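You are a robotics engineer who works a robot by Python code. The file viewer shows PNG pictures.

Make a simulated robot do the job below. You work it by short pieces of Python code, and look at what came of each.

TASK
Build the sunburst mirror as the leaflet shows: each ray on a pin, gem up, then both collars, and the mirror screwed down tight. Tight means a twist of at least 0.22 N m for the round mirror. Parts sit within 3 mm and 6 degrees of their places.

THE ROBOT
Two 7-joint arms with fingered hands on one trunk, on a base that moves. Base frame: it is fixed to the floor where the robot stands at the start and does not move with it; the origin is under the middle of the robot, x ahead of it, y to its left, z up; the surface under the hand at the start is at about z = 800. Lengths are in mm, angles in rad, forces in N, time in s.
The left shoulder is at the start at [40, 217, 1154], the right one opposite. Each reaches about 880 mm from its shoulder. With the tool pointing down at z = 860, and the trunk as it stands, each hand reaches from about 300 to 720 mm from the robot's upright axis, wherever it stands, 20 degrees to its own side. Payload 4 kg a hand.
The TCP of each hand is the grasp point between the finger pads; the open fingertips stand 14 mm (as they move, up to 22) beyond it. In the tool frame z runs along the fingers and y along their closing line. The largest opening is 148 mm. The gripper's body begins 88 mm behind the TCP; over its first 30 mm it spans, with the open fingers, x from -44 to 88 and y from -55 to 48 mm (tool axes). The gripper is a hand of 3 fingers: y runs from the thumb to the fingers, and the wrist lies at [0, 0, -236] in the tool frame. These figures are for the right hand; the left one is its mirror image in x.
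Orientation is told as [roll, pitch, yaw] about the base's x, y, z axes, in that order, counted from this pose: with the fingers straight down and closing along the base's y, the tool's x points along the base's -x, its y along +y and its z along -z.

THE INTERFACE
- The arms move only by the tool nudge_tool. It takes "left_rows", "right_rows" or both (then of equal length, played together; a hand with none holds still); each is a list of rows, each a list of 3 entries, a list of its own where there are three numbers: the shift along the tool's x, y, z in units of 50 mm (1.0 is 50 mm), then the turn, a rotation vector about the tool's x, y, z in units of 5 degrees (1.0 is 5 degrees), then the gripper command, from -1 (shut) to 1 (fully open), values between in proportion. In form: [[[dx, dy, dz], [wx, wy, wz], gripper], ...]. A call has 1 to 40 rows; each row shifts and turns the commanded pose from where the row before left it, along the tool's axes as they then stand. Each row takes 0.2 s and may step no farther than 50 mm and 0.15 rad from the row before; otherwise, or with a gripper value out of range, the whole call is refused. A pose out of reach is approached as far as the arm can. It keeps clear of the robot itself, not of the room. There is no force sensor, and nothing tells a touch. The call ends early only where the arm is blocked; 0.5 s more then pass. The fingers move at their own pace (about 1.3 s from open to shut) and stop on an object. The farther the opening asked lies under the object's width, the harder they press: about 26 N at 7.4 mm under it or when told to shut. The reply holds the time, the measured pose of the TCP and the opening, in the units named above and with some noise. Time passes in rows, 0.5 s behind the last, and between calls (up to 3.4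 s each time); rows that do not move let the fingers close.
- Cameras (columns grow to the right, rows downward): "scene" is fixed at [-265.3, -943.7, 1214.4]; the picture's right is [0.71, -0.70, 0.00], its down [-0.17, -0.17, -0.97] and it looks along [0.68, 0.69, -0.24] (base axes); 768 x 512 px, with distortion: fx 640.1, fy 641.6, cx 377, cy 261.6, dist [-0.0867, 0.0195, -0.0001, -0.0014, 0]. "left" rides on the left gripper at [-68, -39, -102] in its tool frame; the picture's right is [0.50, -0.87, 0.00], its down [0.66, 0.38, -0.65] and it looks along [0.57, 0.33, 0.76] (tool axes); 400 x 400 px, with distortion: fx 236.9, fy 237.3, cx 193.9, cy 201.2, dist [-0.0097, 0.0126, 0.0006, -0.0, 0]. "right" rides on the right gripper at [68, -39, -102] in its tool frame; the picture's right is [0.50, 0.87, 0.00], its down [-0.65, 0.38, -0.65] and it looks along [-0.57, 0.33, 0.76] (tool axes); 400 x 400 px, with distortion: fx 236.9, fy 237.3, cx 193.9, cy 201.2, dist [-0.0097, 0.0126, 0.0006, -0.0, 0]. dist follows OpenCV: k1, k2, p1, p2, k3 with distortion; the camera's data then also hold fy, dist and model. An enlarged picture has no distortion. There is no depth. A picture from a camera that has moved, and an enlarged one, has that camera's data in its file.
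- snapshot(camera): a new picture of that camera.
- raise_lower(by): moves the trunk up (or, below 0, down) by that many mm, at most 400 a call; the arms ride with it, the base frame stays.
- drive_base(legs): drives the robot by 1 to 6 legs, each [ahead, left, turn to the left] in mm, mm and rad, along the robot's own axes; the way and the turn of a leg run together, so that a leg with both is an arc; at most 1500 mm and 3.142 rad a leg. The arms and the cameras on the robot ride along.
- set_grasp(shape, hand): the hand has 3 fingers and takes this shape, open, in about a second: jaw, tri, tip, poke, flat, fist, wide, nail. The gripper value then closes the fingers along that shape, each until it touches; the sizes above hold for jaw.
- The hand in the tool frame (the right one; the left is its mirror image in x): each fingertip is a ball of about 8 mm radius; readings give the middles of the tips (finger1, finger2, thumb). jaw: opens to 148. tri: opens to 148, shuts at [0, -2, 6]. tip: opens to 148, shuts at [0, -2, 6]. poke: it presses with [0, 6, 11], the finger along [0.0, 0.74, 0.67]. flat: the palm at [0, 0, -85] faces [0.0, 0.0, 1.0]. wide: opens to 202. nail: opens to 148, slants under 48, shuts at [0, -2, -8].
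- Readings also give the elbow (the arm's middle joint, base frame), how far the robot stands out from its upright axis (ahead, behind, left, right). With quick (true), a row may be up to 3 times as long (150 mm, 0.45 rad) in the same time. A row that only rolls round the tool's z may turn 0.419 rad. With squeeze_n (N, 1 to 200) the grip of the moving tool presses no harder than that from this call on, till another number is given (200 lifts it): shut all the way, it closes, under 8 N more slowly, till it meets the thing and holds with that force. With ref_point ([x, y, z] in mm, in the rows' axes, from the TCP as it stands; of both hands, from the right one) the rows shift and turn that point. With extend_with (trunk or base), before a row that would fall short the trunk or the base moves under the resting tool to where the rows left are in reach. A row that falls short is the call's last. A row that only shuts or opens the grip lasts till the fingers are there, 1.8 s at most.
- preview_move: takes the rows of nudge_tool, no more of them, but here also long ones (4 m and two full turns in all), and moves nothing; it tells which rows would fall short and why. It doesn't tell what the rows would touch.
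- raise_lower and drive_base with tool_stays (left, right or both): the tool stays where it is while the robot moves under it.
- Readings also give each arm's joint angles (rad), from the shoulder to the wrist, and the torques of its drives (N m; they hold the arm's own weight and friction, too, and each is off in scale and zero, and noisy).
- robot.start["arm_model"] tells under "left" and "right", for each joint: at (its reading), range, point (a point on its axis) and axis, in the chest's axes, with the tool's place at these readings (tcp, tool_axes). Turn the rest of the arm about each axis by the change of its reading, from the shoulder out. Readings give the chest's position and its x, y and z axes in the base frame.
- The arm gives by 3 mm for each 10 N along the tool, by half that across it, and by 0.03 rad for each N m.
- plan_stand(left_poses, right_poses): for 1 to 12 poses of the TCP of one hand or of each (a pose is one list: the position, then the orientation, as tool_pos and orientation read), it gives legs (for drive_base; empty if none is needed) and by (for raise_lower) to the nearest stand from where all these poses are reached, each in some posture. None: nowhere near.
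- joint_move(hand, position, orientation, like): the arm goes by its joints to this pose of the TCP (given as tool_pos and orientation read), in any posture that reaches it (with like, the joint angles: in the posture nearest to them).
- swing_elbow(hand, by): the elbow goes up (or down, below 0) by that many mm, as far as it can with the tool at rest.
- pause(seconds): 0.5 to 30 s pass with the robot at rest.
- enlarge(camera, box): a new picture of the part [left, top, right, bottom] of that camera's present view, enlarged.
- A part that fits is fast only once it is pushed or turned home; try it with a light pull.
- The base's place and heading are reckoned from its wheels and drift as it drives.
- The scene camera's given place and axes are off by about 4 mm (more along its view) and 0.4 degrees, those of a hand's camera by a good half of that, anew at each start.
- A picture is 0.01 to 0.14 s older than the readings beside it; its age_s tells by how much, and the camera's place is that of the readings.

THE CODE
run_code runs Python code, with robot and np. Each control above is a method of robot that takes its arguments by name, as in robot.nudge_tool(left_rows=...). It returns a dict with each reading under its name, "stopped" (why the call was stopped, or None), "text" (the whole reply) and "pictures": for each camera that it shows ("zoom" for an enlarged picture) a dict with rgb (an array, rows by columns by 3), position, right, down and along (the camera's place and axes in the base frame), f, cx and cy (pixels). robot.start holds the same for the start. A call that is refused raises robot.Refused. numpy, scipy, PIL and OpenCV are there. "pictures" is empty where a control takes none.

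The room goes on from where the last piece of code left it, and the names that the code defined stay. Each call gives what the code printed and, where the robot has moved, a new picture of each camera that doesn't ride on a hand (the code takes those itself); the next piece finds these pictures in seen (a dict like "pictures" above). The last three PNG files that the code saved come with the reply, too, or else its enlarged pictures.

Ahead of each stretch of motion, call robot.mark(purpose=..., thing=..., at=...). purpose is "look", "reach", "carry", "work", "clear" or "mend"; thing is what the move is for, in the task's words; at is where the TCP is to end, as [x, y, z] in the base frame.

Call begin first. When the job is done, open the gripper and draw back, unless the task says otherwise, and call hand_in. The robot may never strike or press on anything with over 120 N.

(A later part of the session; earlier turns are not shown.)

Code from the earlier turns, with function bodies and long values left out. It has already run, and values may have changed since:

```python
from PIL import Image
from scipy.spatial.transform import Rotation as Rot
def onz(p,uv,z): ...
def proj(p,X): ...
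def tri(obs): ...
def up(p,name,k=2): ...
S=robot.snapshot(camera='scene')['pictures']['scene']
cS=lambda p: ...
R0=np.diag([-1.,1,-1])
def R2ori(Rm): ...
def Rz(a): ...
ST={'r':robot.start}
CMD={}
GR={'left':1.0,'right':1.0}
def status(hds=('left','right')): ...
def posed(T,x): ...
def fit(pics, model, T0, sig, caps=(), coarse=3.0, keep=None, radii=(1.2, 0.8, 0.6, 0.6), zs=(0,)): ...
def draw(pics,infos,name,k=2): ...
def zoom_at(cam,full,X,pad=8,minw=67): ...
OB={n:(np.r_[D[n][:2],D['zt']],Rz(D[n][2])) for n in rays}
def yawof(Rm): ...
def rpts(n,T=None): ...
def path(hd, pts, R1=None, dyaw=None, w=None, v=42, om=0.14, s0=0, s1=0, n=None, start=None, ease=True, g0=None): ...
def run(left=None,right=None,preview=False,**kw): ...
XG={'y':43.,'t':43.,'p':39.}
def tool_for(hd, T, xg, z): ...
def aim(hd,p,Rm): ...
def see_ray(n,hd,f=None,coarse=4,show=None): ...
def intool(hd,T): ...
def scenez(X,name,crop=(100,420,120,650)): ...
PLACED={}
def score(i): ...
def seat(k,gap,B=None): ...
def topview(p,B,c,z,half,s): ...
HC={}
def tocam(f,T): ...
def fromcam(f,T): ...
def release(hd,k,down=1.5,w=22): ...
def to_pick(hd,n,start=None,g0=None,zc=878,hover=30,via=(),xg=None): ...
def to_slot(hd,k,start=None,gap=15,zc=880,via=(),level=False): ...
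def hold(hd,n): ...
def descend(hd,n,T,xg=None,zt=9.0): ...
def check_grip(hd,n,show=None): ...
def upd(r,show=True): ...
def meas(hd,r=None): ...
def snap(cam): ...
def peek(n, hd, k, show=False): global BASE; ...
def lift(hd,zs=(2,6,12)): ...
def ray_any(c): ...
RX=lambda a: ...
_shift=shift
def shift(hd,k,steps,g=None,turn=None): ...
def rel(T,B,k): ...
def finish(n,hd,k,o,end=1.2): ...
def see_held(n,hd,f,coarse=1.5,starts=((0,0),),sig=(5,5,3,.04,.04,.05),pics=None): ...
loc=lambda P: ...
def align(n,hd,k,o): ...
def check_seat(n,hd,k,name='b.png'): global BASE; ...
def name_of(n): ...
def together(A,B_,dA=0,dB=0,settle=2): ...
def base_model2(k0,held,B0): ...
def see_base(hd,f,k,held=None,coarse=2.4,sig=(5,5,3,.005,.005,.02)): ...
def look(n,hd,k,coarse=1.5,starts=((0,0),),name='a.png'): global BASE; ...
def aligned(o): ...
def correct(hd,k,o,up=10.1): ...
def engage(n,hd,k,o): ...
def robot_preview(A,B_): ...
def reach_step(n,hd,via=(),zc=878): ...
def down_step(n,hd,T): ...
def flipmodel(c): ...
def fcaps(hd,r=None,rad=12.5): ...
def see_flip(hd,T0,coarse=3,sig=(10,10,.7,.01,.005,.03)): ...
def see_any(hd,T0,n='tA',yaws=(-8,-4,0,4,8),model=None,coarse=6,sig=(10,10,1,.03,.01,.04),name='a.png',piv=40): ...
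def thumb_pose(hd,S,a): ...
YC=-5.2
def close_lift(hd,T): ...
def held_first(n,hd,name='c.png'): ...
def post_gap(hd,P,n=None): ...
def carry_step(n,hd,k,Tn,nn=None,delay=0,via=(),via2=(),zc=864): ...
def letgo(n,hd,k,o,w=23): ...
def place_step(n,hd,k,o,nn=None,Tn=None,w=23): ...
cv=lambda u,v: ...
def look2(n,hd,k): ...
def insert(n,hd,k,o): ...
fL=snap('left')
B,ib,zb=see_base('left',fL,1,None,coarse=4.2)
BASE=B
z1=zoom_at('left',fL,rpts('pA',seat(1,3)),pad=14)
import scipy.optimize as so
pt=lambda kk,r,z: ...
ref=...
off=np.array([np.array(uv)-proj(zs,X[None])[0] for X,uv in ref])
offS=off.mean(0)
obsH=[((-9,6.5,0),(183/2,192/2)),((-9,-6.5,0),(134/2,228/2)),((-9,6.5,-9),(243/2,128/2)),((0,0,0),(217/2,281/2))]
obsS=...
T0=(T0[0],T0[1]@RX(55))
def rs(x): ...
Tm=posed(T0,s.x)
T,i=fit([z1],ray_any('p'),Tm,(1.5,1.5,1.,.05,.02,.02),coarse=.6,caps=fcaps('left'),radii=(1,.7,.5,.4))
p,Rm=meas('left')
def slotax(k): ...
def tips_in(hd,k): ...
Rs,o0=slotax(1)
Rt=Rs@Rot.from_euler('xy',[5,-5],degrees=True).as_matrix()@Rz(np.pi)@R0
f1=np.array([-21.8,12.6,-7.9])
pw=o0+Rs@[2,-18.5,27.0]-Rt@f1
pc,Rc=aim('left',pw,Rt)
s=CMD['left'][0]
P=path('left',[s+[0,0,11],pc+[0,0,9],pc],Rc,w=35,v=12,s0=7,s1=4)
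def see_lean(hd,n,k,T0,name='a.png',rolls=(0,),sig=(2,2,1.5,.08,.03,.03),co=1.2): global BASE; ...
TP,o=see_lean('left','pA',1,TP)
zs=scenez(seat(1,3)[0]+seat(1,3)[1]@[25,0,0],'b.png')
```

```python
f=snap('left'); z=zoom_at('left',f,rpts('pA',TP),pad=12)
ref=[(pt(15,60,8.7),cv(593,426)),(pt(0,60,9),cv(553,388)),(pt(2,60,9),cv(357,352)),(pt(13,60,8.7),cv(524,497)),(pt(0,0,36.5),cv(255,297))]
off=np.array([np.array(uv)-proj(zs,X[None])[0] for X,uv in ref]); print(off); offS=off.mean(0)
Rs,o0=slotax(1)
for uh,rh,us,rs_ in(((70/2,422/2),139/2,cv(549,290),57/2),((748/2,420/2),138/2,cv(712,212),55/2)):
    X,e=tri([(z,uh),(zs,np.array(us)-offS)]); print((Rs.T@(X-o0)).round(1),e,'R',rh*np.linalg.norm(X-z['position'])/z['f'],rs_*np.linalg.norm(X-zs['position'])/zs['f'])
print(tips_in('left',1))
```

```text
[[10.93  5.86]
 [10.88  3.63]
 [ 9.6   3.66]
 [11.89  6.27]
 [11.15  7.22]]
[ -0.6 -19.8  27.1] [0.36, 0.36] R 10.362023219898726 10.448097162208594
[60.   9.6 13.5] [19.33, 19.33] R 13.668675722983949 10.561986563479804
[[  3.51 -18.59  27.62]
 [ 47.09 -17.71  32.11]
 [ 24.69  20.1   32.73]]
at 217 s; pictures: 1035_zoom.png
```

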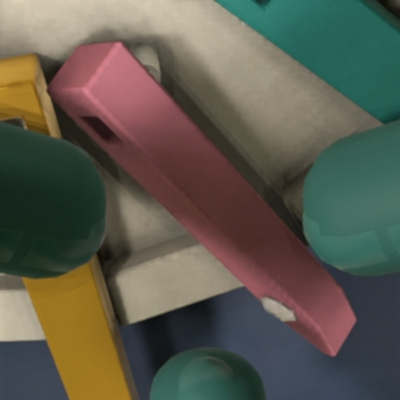

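```python
robot.mark(purpose='mend',thing='pink ray',at=(meas('left')[0]+Rs@[1,13,-3]).tolist())
run(left=_shift('left',1,[(.5,1.5,-1.5),(1,4,-3),(1,6.5,-3.2),(1,8.5,-3.2),(1,10.5,-3.2),(1,12.5,-3.2),(1,13.3,-3.2),(1,13.3,-3.2)]))
TP,o=see_lean('left','pA',1,TP,rolls=(0,-8,-16,-24,-32,-40),co=2.1); zs=scenez(seat(1,3)[0]+seat(1,3)[1]@[25,0,0],'b.png')
```

```text
base [557.52  94.23 827.31] ypr [-12.33   0.06  -0.19] n 114 mad 0.113 score 4.06
score 3.49
   REL rad -0.30 lat -0.31 up 8.45 slat 4.40 sup 6.70 yaw 6.29 pitch 2.32 roll 54.94
tips [[3.8, -5.7, 24.0], [47.4, -4.8, 28.4], [25.0, 33.0, 29.0]]
at 219 s; pictures: scene, a.png, b.png
```

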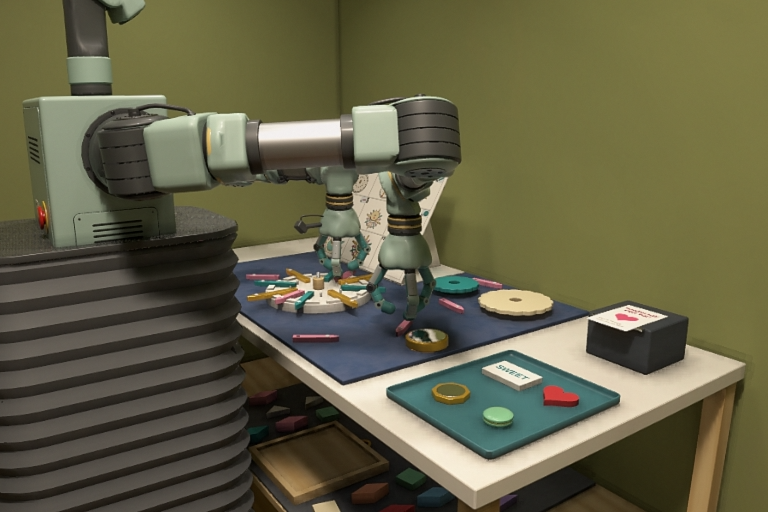

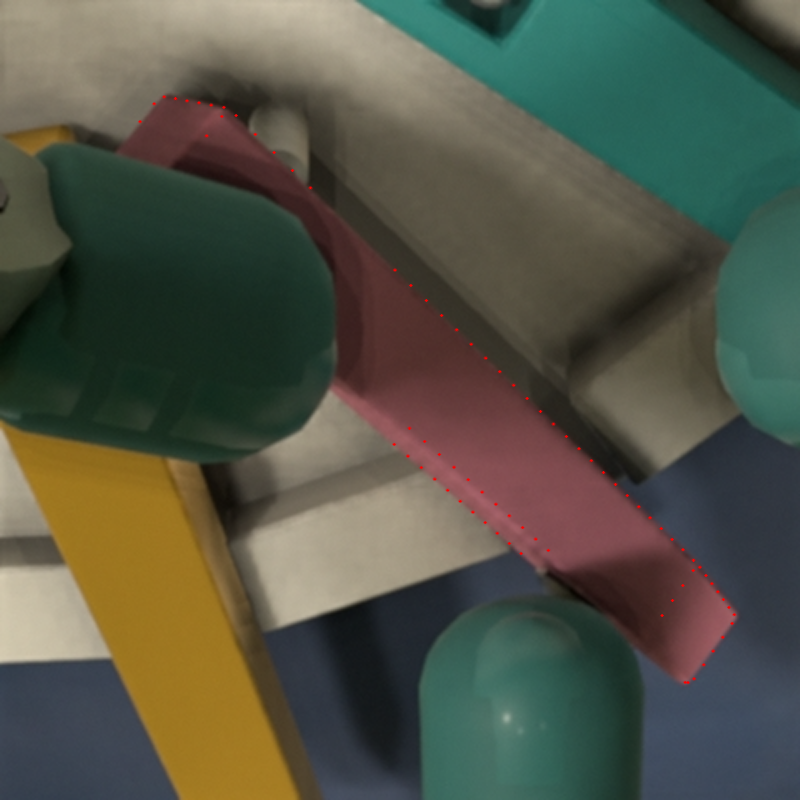

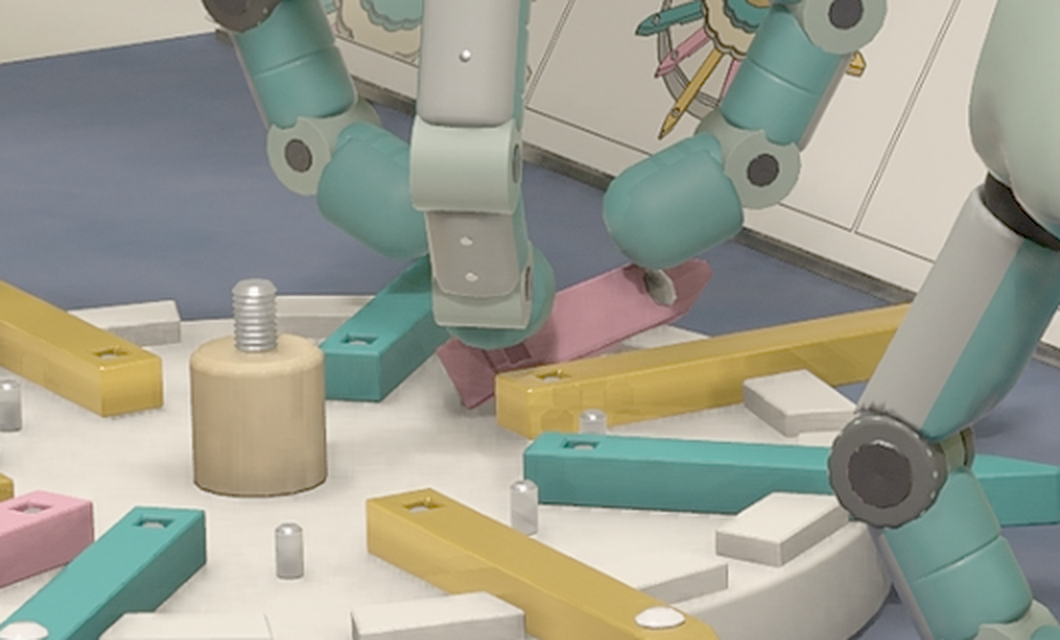

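```python
status()
f=snap('left'); z=zoom_at('left',f,rpts('pA',TP),pad=12); up(f,'b.png',2); up(z,'a.png',2)
ref=[(pt(15,60,8.7),cv(593,414)),(pt(0,60,9),cv(553,376)),(pt(2,60,9),cv(356,340)),(pt(13,60,8.7),cv(524,485)),(pt(0,0,36.5),cv(255,284))]
off=np.array([np.array(uv)-proj(zs,X[None])[0] for X,uv in ref]); print(off); offS=off.mean(0)
Rs,o0=slotax(1)
for uh,rh,us,rs_ in(((199/2,325/2),139/2,cv(497,290),57/2),):
    X,e=tri([(z,uh),(zs,np.array(us)-offS)]); print((Rs.T@(X-o0)).round(1),e,'R',rh*np.linalg.norm(X-z['position'])/z['f'],rs_*np.linalg.norm(X-zs['position'])/zs['f'])
for x in(-9,0,36,43,50,57):
    print(x,[ (Rs.T@(TP[0]+TP[1]@[x,y,zz]-o0))[1:].round(1).tolist() for y,zz in((6.5,0),(-6.5,0),(-6.5,-9),(6.5,-9))])
z2=zoom_at('scene',cS(S),np.array([o0+Rs@[x,y,zz] for x in(-12,75) for y in(-10,10) for zz in(0,25)]),pad=1); im=np.asarray(z2['rgb']).astype(np.uint8); Image.fromarray((np.sqrt(im/255.)*255).astype(np.uint8)).resize((im.shape[1]*3//2,im.shape[0]*3//2),Image.LANCZOS).save('c.png')
```

```text
left pos [641.18 117.15 846.4 ] ori [  -4.98    5.16 -169.82] w 34.3 q [ 1.35  0.43 -1.44  1.6  -2.58  2.09  2.38] elb [ 451.  452. 1079.]
    err [-3.33 -1.03 -0.13] [ 0.05 -0.05 -0.11] tips [[-22.0, 12.9, -8.0], [21.8, 11.8, -8.5], [-0.6, -26.0, -7.7]]
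right pos [ 532.5 -188.2  845.5] ori [   0.06    0.23 -153.84] w 35.2 q [ 1.68  0.68 -1.95  1.84 -2.01  1.48 -1.49] elb [ 414. -309. 1170.]
    err [-0.28 -0.65  3.13] [ 0.05 -0.23 -0.31] tips [[22.0, 13.0, -8.2], [-23.1, 12.4, -8.1], [0.2, -25.4, -7.8]]
t 218.9 base [88.9, 95.1, -0.188] chest [99.8, 94.3, 1150.8]
[[10.92 -0.23]
 [10.58 -2.33]
 [ 8.43 -2.06]
 [12.49  0.02]
 [11.22  0.77]]
[ 0.3 -6.1 22.3] [0.1, 0.1] R 10.783023250299573 10.523775816512236
-9 [[-4.8, 19.2], [-12.3, 8.6], [-5.0, 3.4], [2.5, 14.0]]
0 [[-3.8, 18.8], [-11.3, 8.2], [-4.0, 3.0], [3.5, 13.6]]
36 [[0.1, 17.2], [-7.4, 6.6], [-0.1, 1.5], [7.4, 12.1]]
43 [[0.9, 16.9], [-6.6, 6.3], [0.7, 1.2], [8.2, 11.8]]
50 [[1.6, 16.6], [-5.9, 6.0], [1.4, 0.8], [8.9, 11.5]]
57 [[2.4, 16.3], [-5.1, 5.7], [2.2, 0.5], [9.7, 11.2]]
at 219 s; pictures: b.png, a.png, c.png
```

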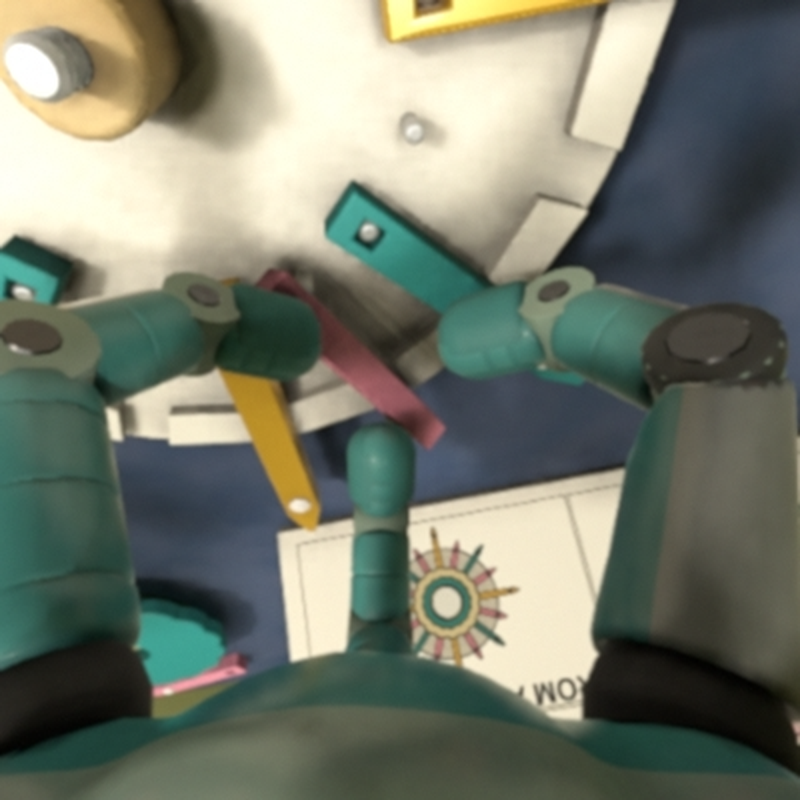

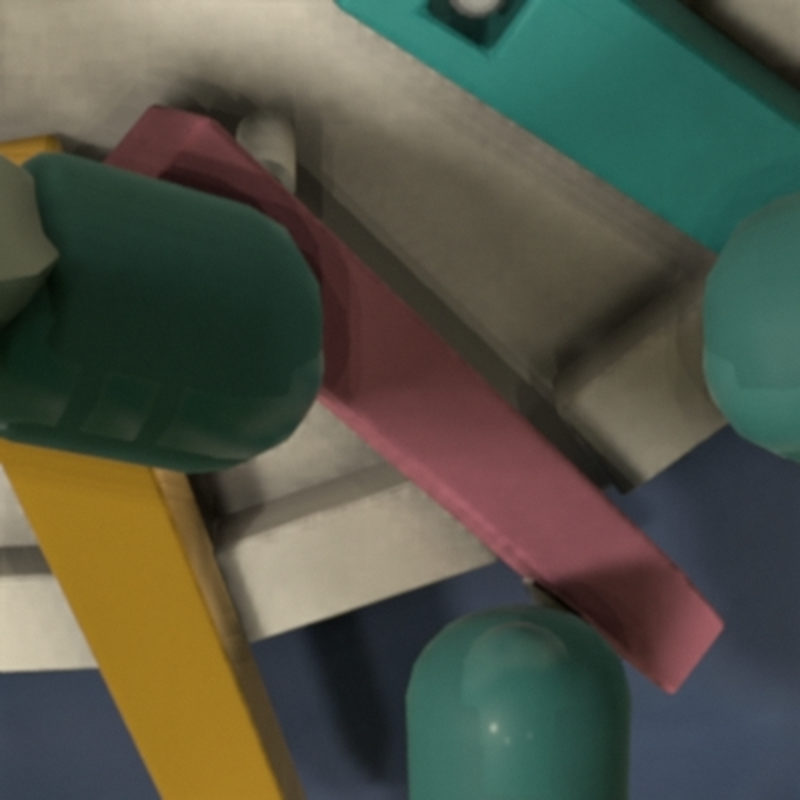

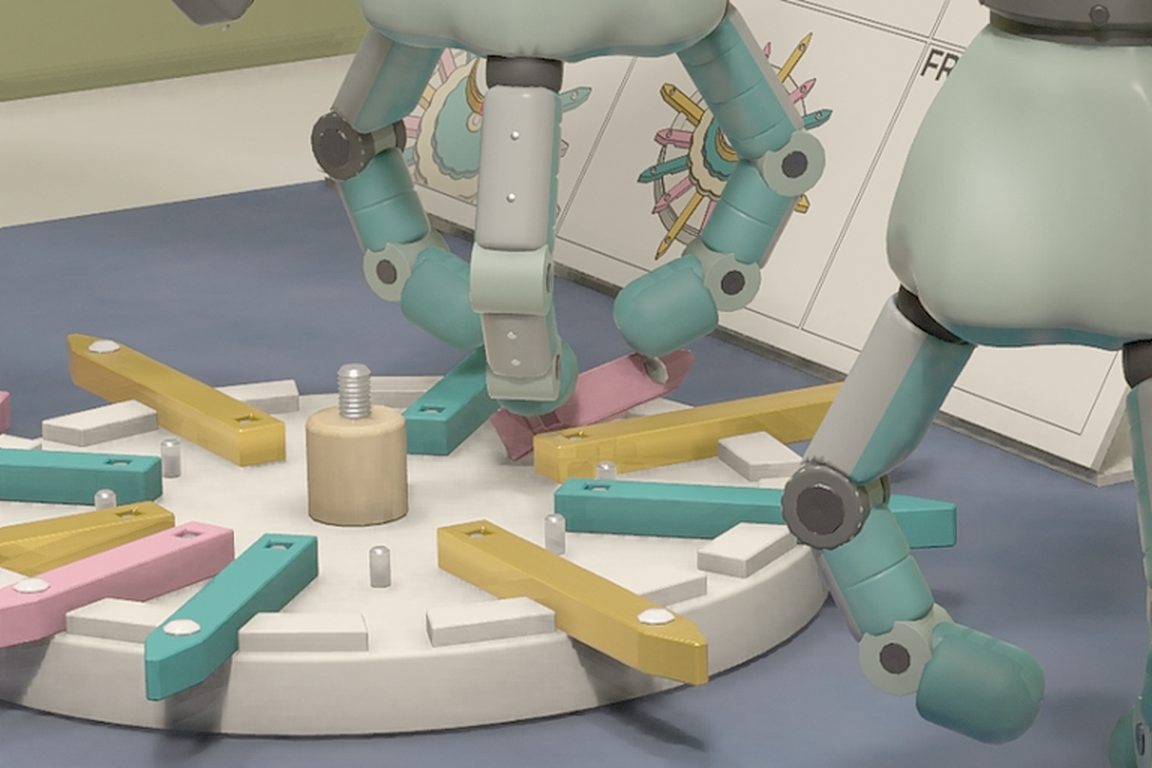

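```python
robot.mark(purpose='mend',thing='pink ray',at=(meas('left')[0]+Rs@[0,-2,-2.5]).tolist())
run(left=_shift('left',1,[(-.5,-1,1.5),(-1,-6,1.5),(-1.5,-10,-.5),(-2,-10.5,-3.2),(-2,-8.5,-3.4),(-2,-6,-3.3),(-2,-4,-3.0),(-2,-2.5,-2.7),(-2,-2.5,-2.7)]))
TP,o=see_lean('left','pA',1,TP,rolls=(0,-8,-16,-24,-32,-40),co=2.1,sig=(2,2,.8,.08,.03,.03)); zs=scenez(seat(1,3)[0]+seat(1,3)[1]@[25,0,0],'b.png'); status()
```

```text
base [557.47  93.98 829.04] ypr [-12.29   0.01  -0.19] n 84 mad 0.127 score 2.59
score 3.50
   REL rad -0.32 lat 0.93 up 7.79 slat 5.83 sup 5.55 yaw 6.55 pitch 2.99 roll 30.96
tips [[2.8, -8.3, 21.3], [46.4, -7.3, 25.7], [23.9, 30.5, 26.3]]
left pos [640.51 114.28 845.46] ori [  -4.98    5.16 -169.82] w 34.3 q [ 1.34  0.42 -1.44  1.59 -2.58  2.09  2.38] elb [ 452.  454. 1074.]
    err [-2.47 -1.09  1.63] [-0.04  0.   -0.05] tips [[-22.0, 12.9, -8.0], [21.8, 11.8, -8.5], [-0.6, -26.0, -7.7]]
right pos [ 532.5 -188.3  845.4] ori [   0.06    0.23 -153.84] w 35.2 q [ 1.68  0.68 -1.95  1.84 -2.01  1.48 -1.49] elb [ 414. -309. 1170.]
    err [-0.28 -0.75  3.03] [ 0.05 -0.23 -0.31] tips [[22.0, 13.0, -8.2], [-23.1, 12.4, -8.1], [0.2, -25.4, -7.8]]
t 220.8 base [88.9, 95.1, -0.188] chest [99.8, 94.3, 1150.8]
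at 221 s; pictures: scene, a.png, b.png
```

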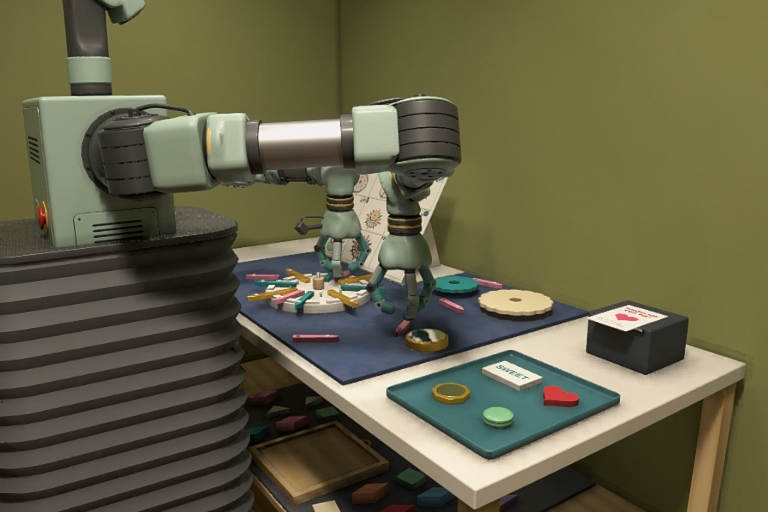

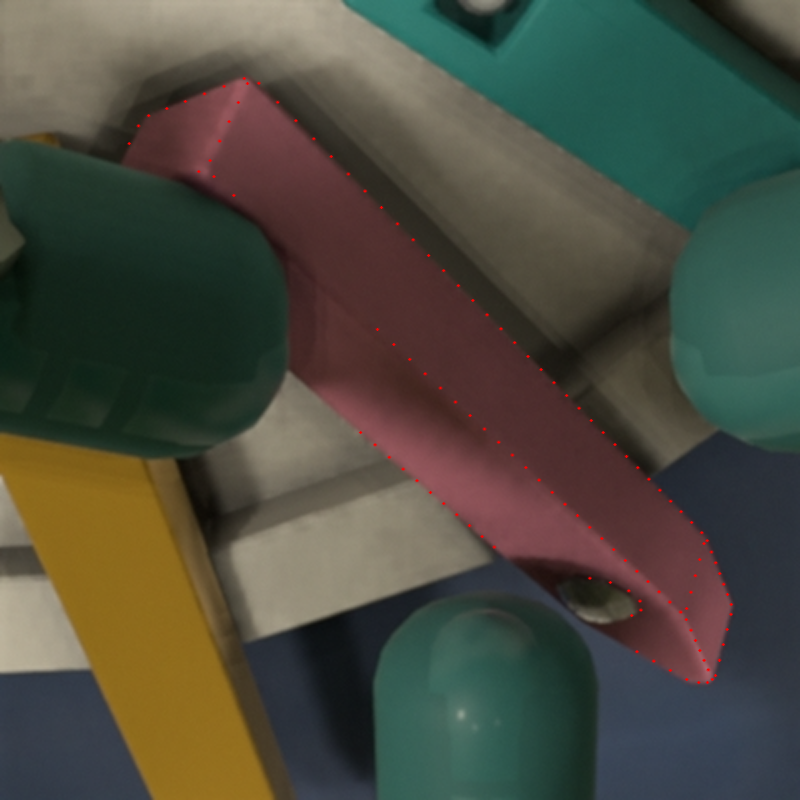

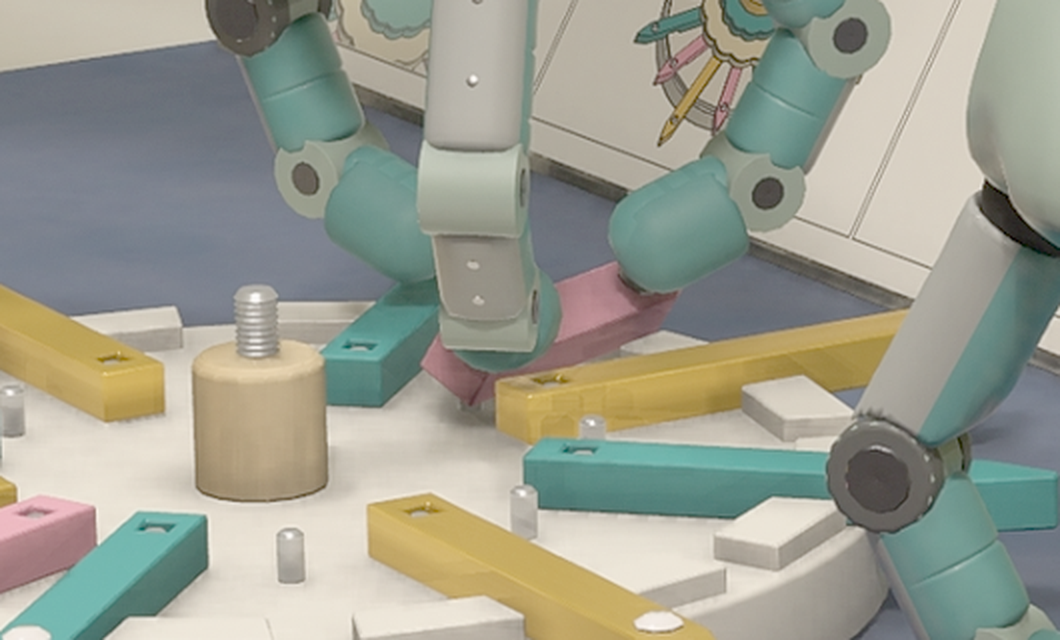

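```python
run(left=_shift('left',1,[(0,2,.6),(0,4,1.1),(0,6,1.4),(0,7.5,1.3),(0,7.5,1.3)]))
TP,o=see_lean('left','pA',1,TP,rolls=(0,-8,-16,-24,-31),co=2.1,sig=(2,2,1.5,.08,.03,.03)); zs=scenez(seat(1,3)[0]+seat(1,3)[1]@[25,0,0],'b.png')
```

```text
base [556.9   93.78 828.9 ] ypr [-11.78   0.07   0.12] n 76 mad 0.073 score 4.22
score 2.15
   REL rad 1.52 lat -0.30 up 6.42 slat 2.41 sup 3.93 yaw 3.62 pitch 3.32 roll 4.34
tips [[2.7, 0.4, 22.2], [46.3, 1.1, 26.6], [24.1, 39.0, 27.2]]
at 222 s; pictures: scene, a.png, b.png
```

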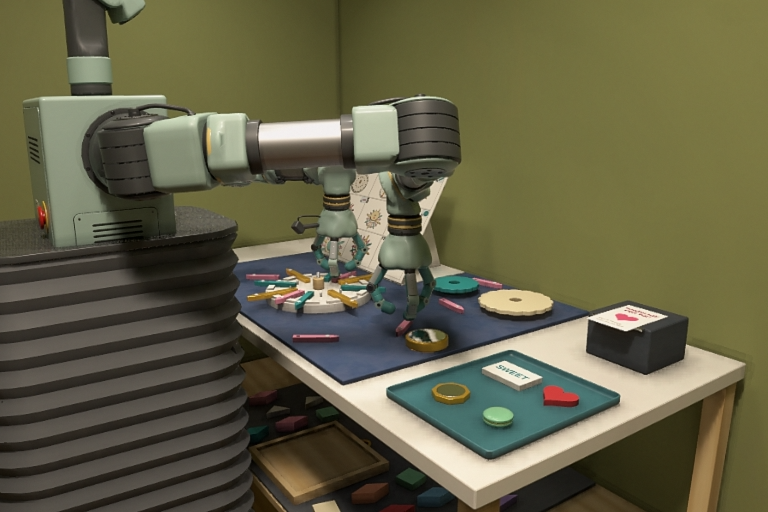

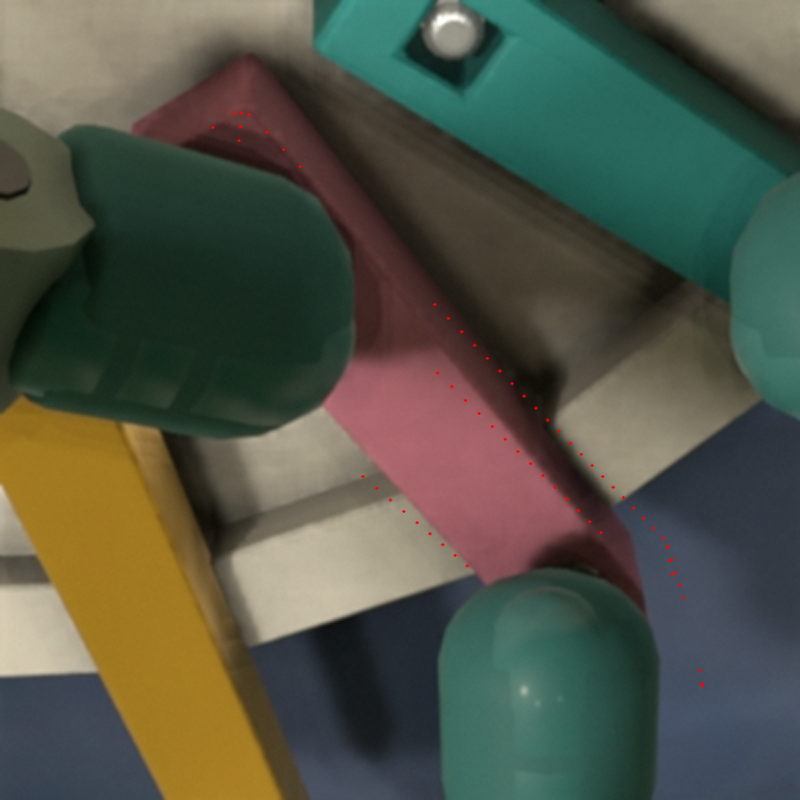

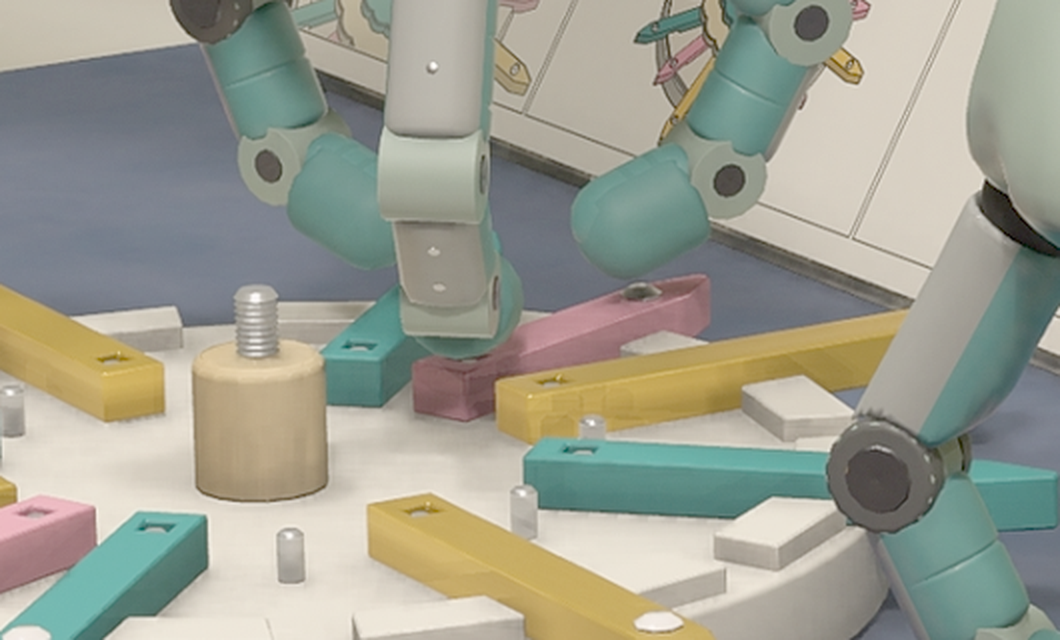

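```python
PLACED[1]='pA'; HC.pop('left',None)
o=check_seat('pA','left',1,'a.png')
T2,i=see_ray('pE','right',coarse=6); print('score %.2f'%score(i)); draw([i['S'][0]['p']],[i],'b.png',1); OB['pE']=T2; print(intool('right',T2)[0])
```

```text
base [557.99  93.48 828.02] ypr [-11.38   0.17   0.07] n 81 mad 0.092 score 4.33
   REL rad -0.33 lat -0.03 up -0.21 slat -0.84 sup 0.27 yaw -1.08 pitch -0.64 roll 0.68
pE pos [ 567.3  -162.11  819.26] yaw -153.48 dx [-0.87  0.24  0.56] [0.12 0.01 0.05] n 195 195 mad 0.058 sd [0.06 0.1  0.32] [0.16 0.16 0.09]
score 5.21
[43.29 -6.95 25.54]
at 222 s; pictures: a.png, b.png
```

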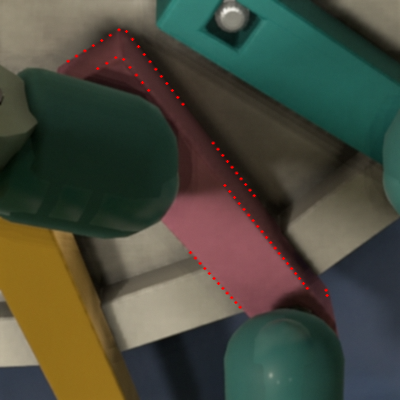

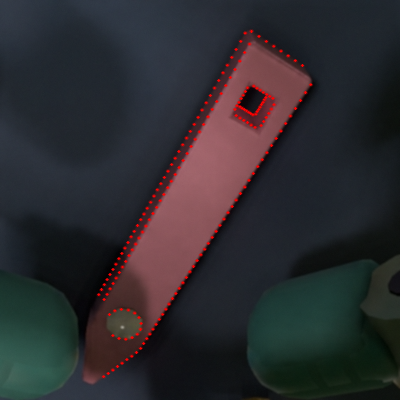

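```python
fR=snap('right'); M0=np.array([511.,-259,809.6])
zM=zoom_at('right',fR,np.array([M0+[x,y,z] for x in(-42,42) for y in(-42,42) for z in(0,18)]),pad=4); im=np.asarray(zM['rgb']).astype(np.uint8)
Image.fromarray((np.sqrt(im/255.)*255).astype(np.uint8)).resize((1000,1000),Image.LANCZOS).save('a.png')
zs=scenez(np.array([M0+[x,y,z] for x in(-42,42) for y in(-42,42) for z in(0,18)]),'b.png')
```

```text
at 222 s; pictures: a.png, b.png
```

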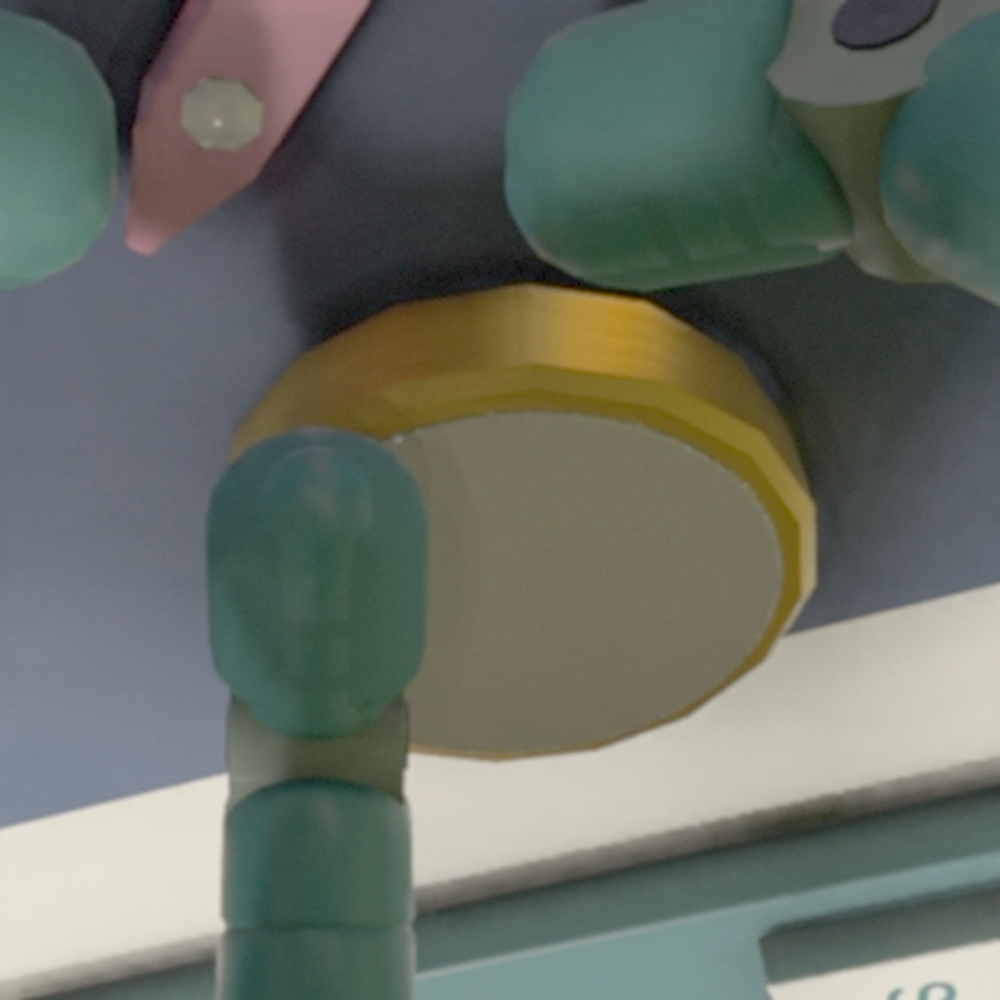

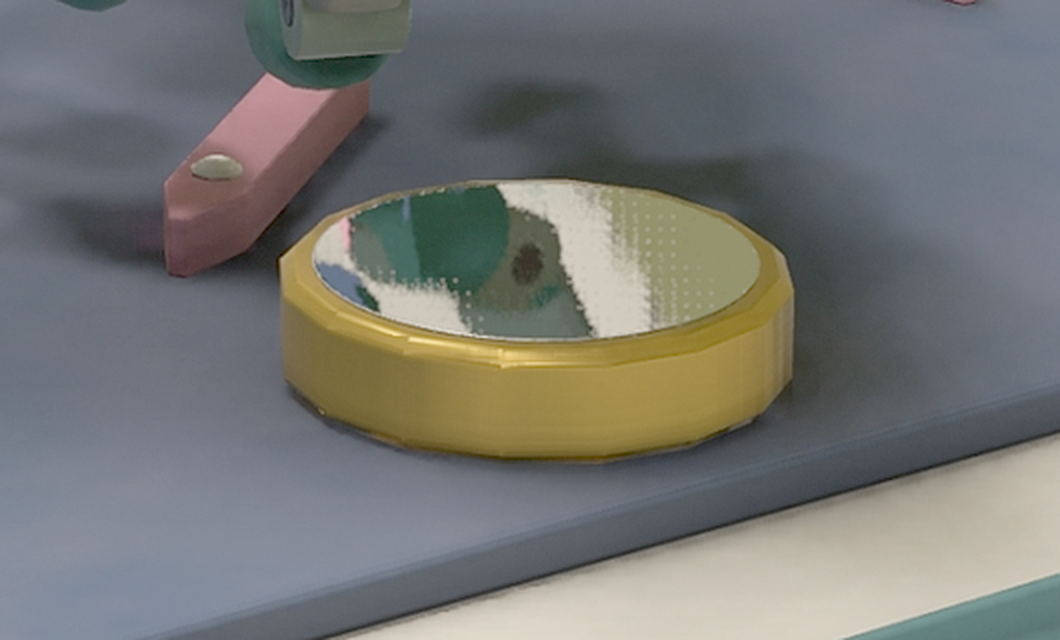

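```python
bot=np.array([(238,425),(298,352),(398,303),(530,283),(655,297),(748,355)])/2.5
top=np.array([(530,365),(665,378),(765,430),(812,505),(816,590),(765,660),(690,715),(595,750),(495,760)])/2.5
Bv=np.array([onz(zM,u,809.9) for u in bot]); print(Bv.round(1))
def rs(x):
    r=[]
    for j,u in enumerate(bot): a=x[3]+x[5]*0+SGN*(j-3)*np.pi/8; r+=list(proj(zM,np.array([[x[0]+x[2]*np.cos(a),x[1]+x[2]*np.sin(a),809.9]]))[0]-u)
    for j,u in enumerate(top): a=x[3]+SGN*j*np.pi/8; r+=list(proj(zM,np.array([[x[0]+x[5]*np.cos(a),x[1]+x[5]*np.sin(a),809.6+x[4]]]))[0]-u)
    return np.array(r)
for SGN in(1,-1):
    s=so.least_squares(rs,[511,-259,38,np.arctan2(*(Bv[3][:2]-M0[:2])[::-1]),15,38]); print(SGN,s.x,np.abs(s.fun).max())
    if np.abs(s.fun).max()<5: MIR=s.x.copy()
def hand_caps(p,Rm,w):
    rho=(w+16)/2; C=[]
    for a in(30,150,270):
        u=np.array([np.cos(np.radians(a)),np.sin(np.radians(a)),0]); t=u*rho+[0,-.5,-8]; j=t+u*21+[0,0,-7]; k=j+u*18+[0,0,-28]
        C+=[p+Rm@(t+(j-t)*s_) for s_ in np.linspace(0,1,6)]+[p+Rm@(j+(k-j)*s_) for s_ in np.linspace(0,1,6)]
    return np.array(C)
def gap_disc(C,c,R_,top,rad=9):
    d=np.hypot(*(C[:,:2]-c[:2]).T)-R_; hh=C[:,2]-top
    return (np.where((d<0)&(hh<0),np.maximum(d,hh),np.hypot(np.maximum(d,0),np.maximum(hh,0)))-rad).min()
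for flip in(0,1):
  for xg in(20,25,30,35,38):
    for w in(35,30):
        p,Rm=tool_for('right',OB['pE'],xg,819-7)
        if flip: c=p+YC*Rm[:,1]; Rm=Rz(np.pi)@Rm; p=c-YC*Rm[:,1]
        print(flip,xg,w,'%.1f'%gap_disc(hand_caps(p,Rm,w),MIR,38,809.6+16))
```

```text
[[ 490.9 -227.7  809.9]
 [ 504.  -221.9  809.9]
 [ 517.9 -222.2  809.9]
 [ 532.1 -228.1  809.9]
 [ 543.  -238.   809.9]
 [ 548.2 -252.2  809.9]]
1 [ 548.48 -214.73  -36.54    0.91   60.61    5.61] 81.10143957299509
-1 [ 510.86 -258.96   37.69    0.98   13.55   37.21] 3.564673198989766
0 20 35 0.2
0 20 30 1.9
0 25 35 -2.9
0 25 30 -0.5
0 30 35 -5.8
0 30 30 -3.6
0 35 35 -7.6
0 35 30 -6.2
0 38 35 -7.6
0 38 30 -7.3
1 20 35 29.1
1 20 30 29.7
1 25 35 24.3
1 25 30 24.9
1 30 35 19.6
1 30 30 20.2
1 35 35 15.0
1 35 30 15.6
1 38 35 12.2
1 38 30 12.9
at 222 s; pictures: none, as the robot has not moved
```

```python
XG['p']=37.; ZG=-7.0
Tn=reach_step('pB','left',zc=876); print(intool('left',Tn)[0])
```

```text
to pB turn -241 q [ 1.26  1.04 -1.36  2.06 -2.37  1.94 -1.9 ] ik 0.0
[ 1.77  1.01 -2.03  2.08 -2.06  1.5  -1.65] [ 330.  624. 1182.]
pB pos [579.38 278.31 820.25] yaw 128.73 dx [ 0.74 -0.47  1.35] [-0.07  0.09  0.02] n 204 204 mad 0.060 sd [0.05 0.12 0.36] [0.16 0.16 0.09]
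score 5.73
[-37.1   -2.98  38.69]
at 230 s; pictures: scene, b.png
```

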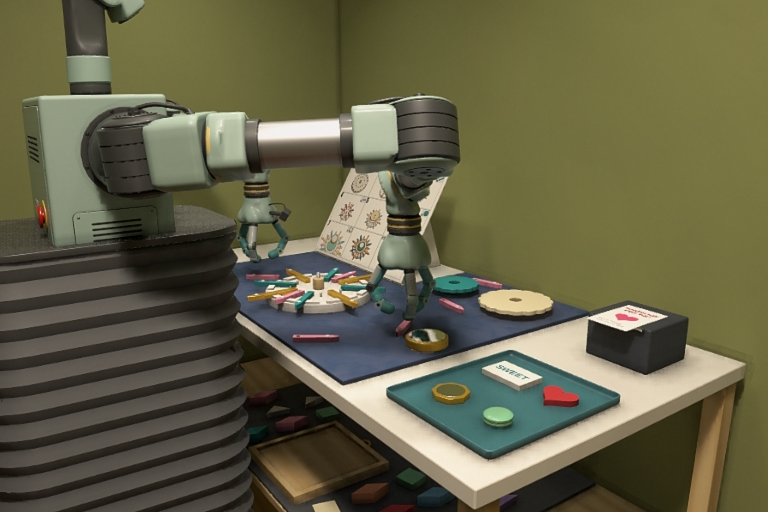

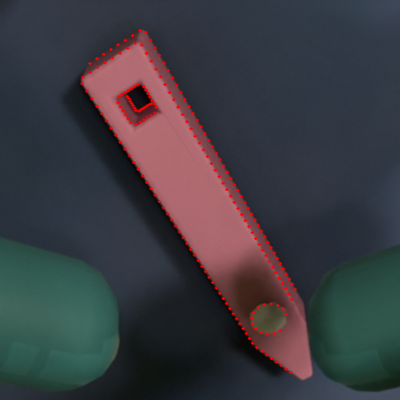

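```python
Tn=(np.r_[Tn[0][:2],819.4],Tn[1])
Q=descend('left','pB',Tn,zt=ZG); c=Q[-1]
Q=path('left',[c[0]+[0,0,16],c[0]+[0,0,4.5]],c[1],v=16,s1=12)+[(c[0]+[0,0,z],c[1],GR['left']) for z in(2.5,1,0,0)]
run(left=Q); Tn=check_grip('left','pB',show='a.png'); status(); zs=scenez(meas('left')[0],'b.png')
```

```text
pB pos [580.22 277.36 819.17] yaw 128.73 dx [ 0.84 -0.95  0.27] [-0.08  0.   -0.  ] n 204 205 mad 0.035 sd [0.05 0.12 0.25] [0.15 0.16 0.09]
   in tool [-37.56  -5.15  -8.14] yaw off -0.2
left pos [560.93 309.98 810.97] ori [  0.29   0.   -51.51] w 35.6 q [ 1.66  0.99 -2.05  2.04 -2.13  1.41 -1.61] elb [ 337.  622. 1158.]
    err [-4.01 -1.75  0.57] [-0.1  -0.31  0.11] tips [[-23.2, 13.2, -8.0], [21.8, 11.8, -8.5], [-0.6, -26.0, -7.7]]
right pos [ 531.9 -187.8  844.1] ori [   0.17    0.23 -153.84] w 35.2 q [ 1.67  0.67 -1.95  1.84 -2.01  1.47 -1.49] elb [ 416. -312. 1173.]
    err [-0.88 -0.25  1.73] [-0.05 -0.28 -0.31] tips [[22.0, 13.0, -8.2], [-23.1, 12.4, -8.1], [0.2, -25.4, -7.8]]
t 231.9 base [88.9, 95.1, -0.188] chest [98.6, 95.7, 1152.0]
at 232 s; pictures: scene, a.png, b.png
```

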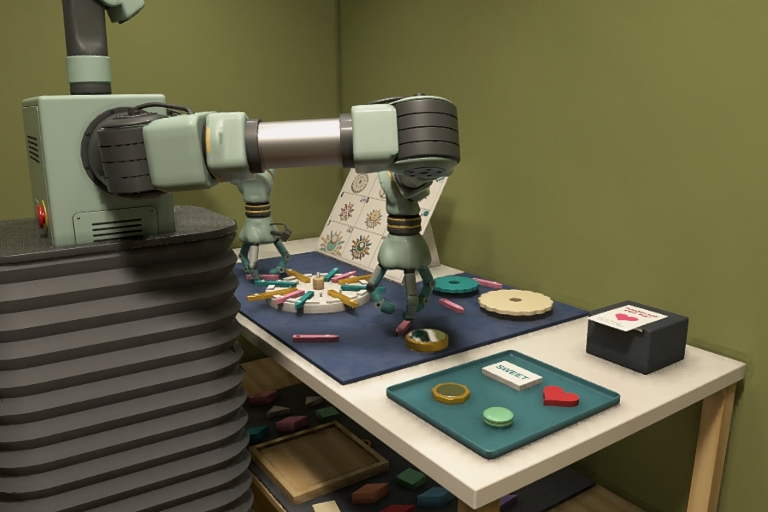

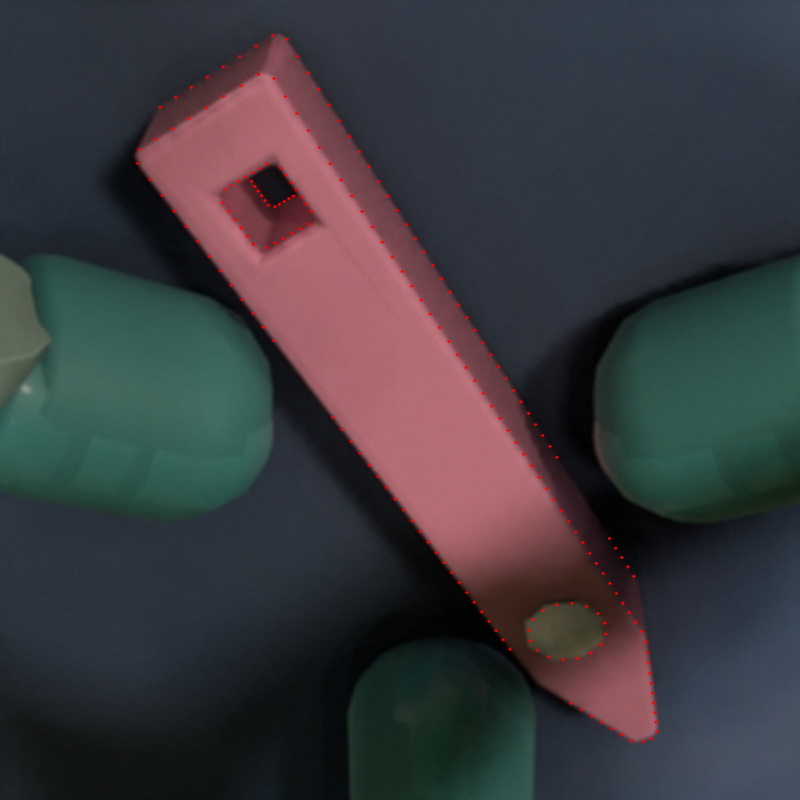

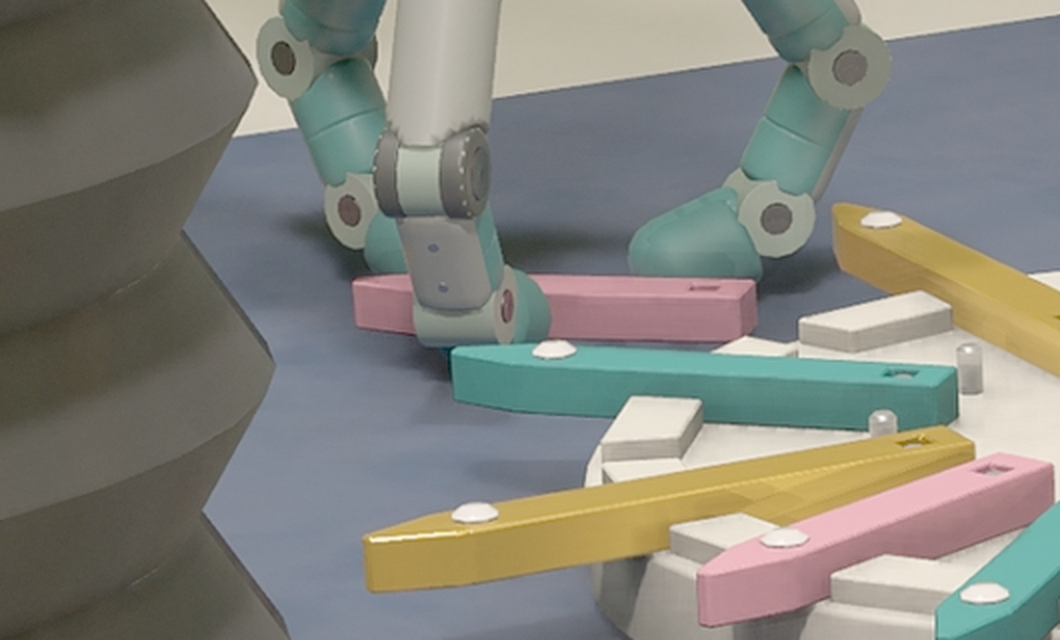

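```python
robot.mark(purpose='reach',thing=name_of('pB'),at=meas('left')[0].tolist())
run(left=close_lift('left',Tn),squeeze_n=5); print('w',ST['r']['left_width'],ST['r']['left_fingertips']); T=held_first('pB','left'); zs=scenez(meas('left')[0],'b.png')
```

```text
w 13.0 [[-9.3, 7.6, -8.9], [9.2, 6.4, -9.3], [-0.3, -17.6, -7.7]]
held pB score 5.13 mad 0.044 in tool [-36.66  -7.02  -6.83] ypr [128.1    3.08  -4.15]
at 235 s; pictures: scene, c.png, b.png
```

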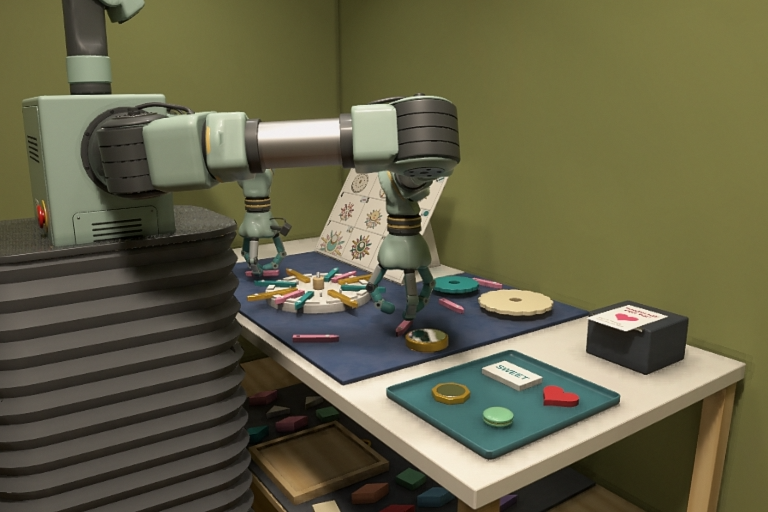

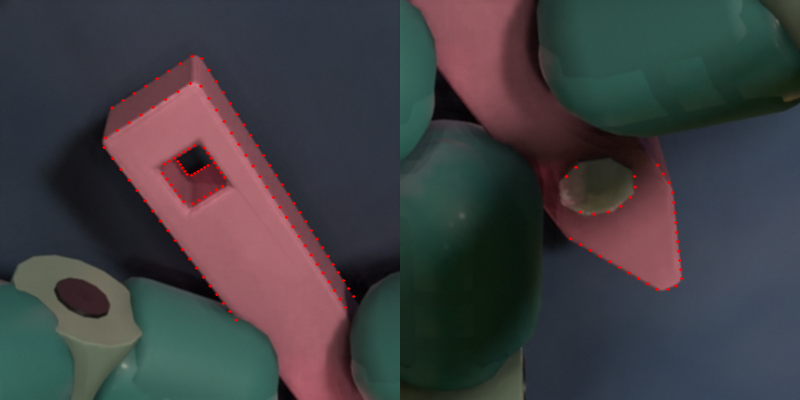

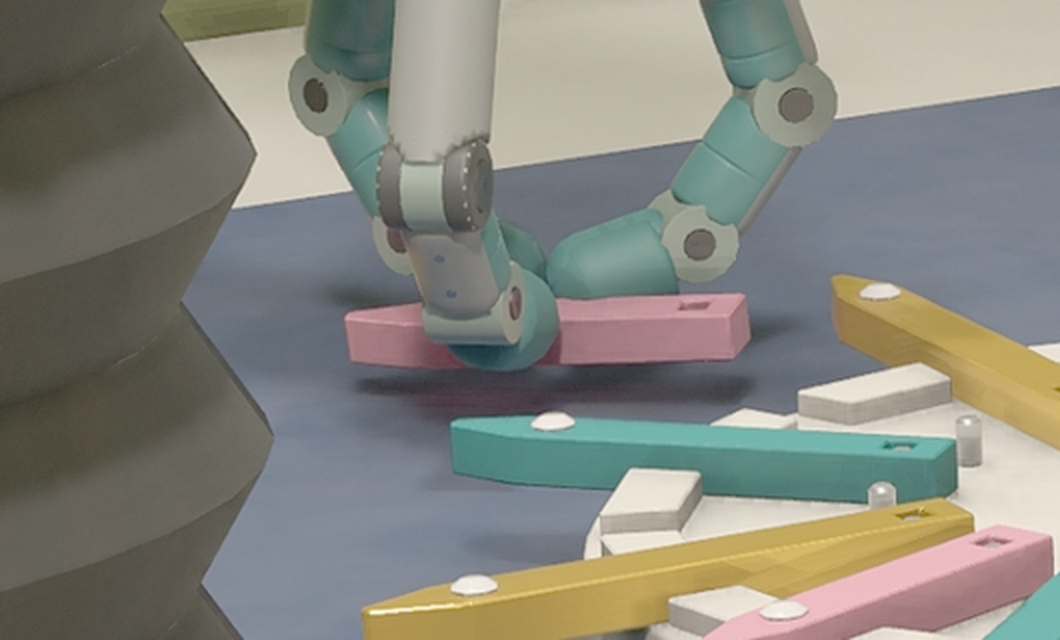

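```python
o,_=carry_step('pB','left',7,None,zc=858); print(ST['r']['left_fingertips'])
```

```text
to slot 7 turn 18 q [ 1.71  0.58 -2.02  2.16 -1.99  1.37 -0.82] ik 0.0
post gaps 27 223
[('left', array([ 1.59,  0.63, -1.86,  2.18, -2.1 ,  1.54, -0.86]), array([ 426.,  521., 1155.])), ('right', array([ 1.67,  0.67, -1.95,  1.84, -2.01,  1.47, -1.49]), array([ 417., -310., 1173.]))] w 13.0
held pB score 4.47 mad 0.058 in tool [-36.63  -7.07  -6.46] ypr [146.26  -0.07  -1.12]
base [561.48  92.78 828.39] ypr [-12.08  -0.12  -0.14] n 212 mad 0.137 score 3.52
   REL rad 2.01 lat 2.01 up 13.91 slat 2.64 sup 14.08 yaw 0.83 pitch -0.23 roll -1.21
[[-7.6, 7.5, -9.7], [9.2, 6.4, -9.3], [-0.3, -17.6, -7.7]]
at 237 s; pictures: scene, a.png
```

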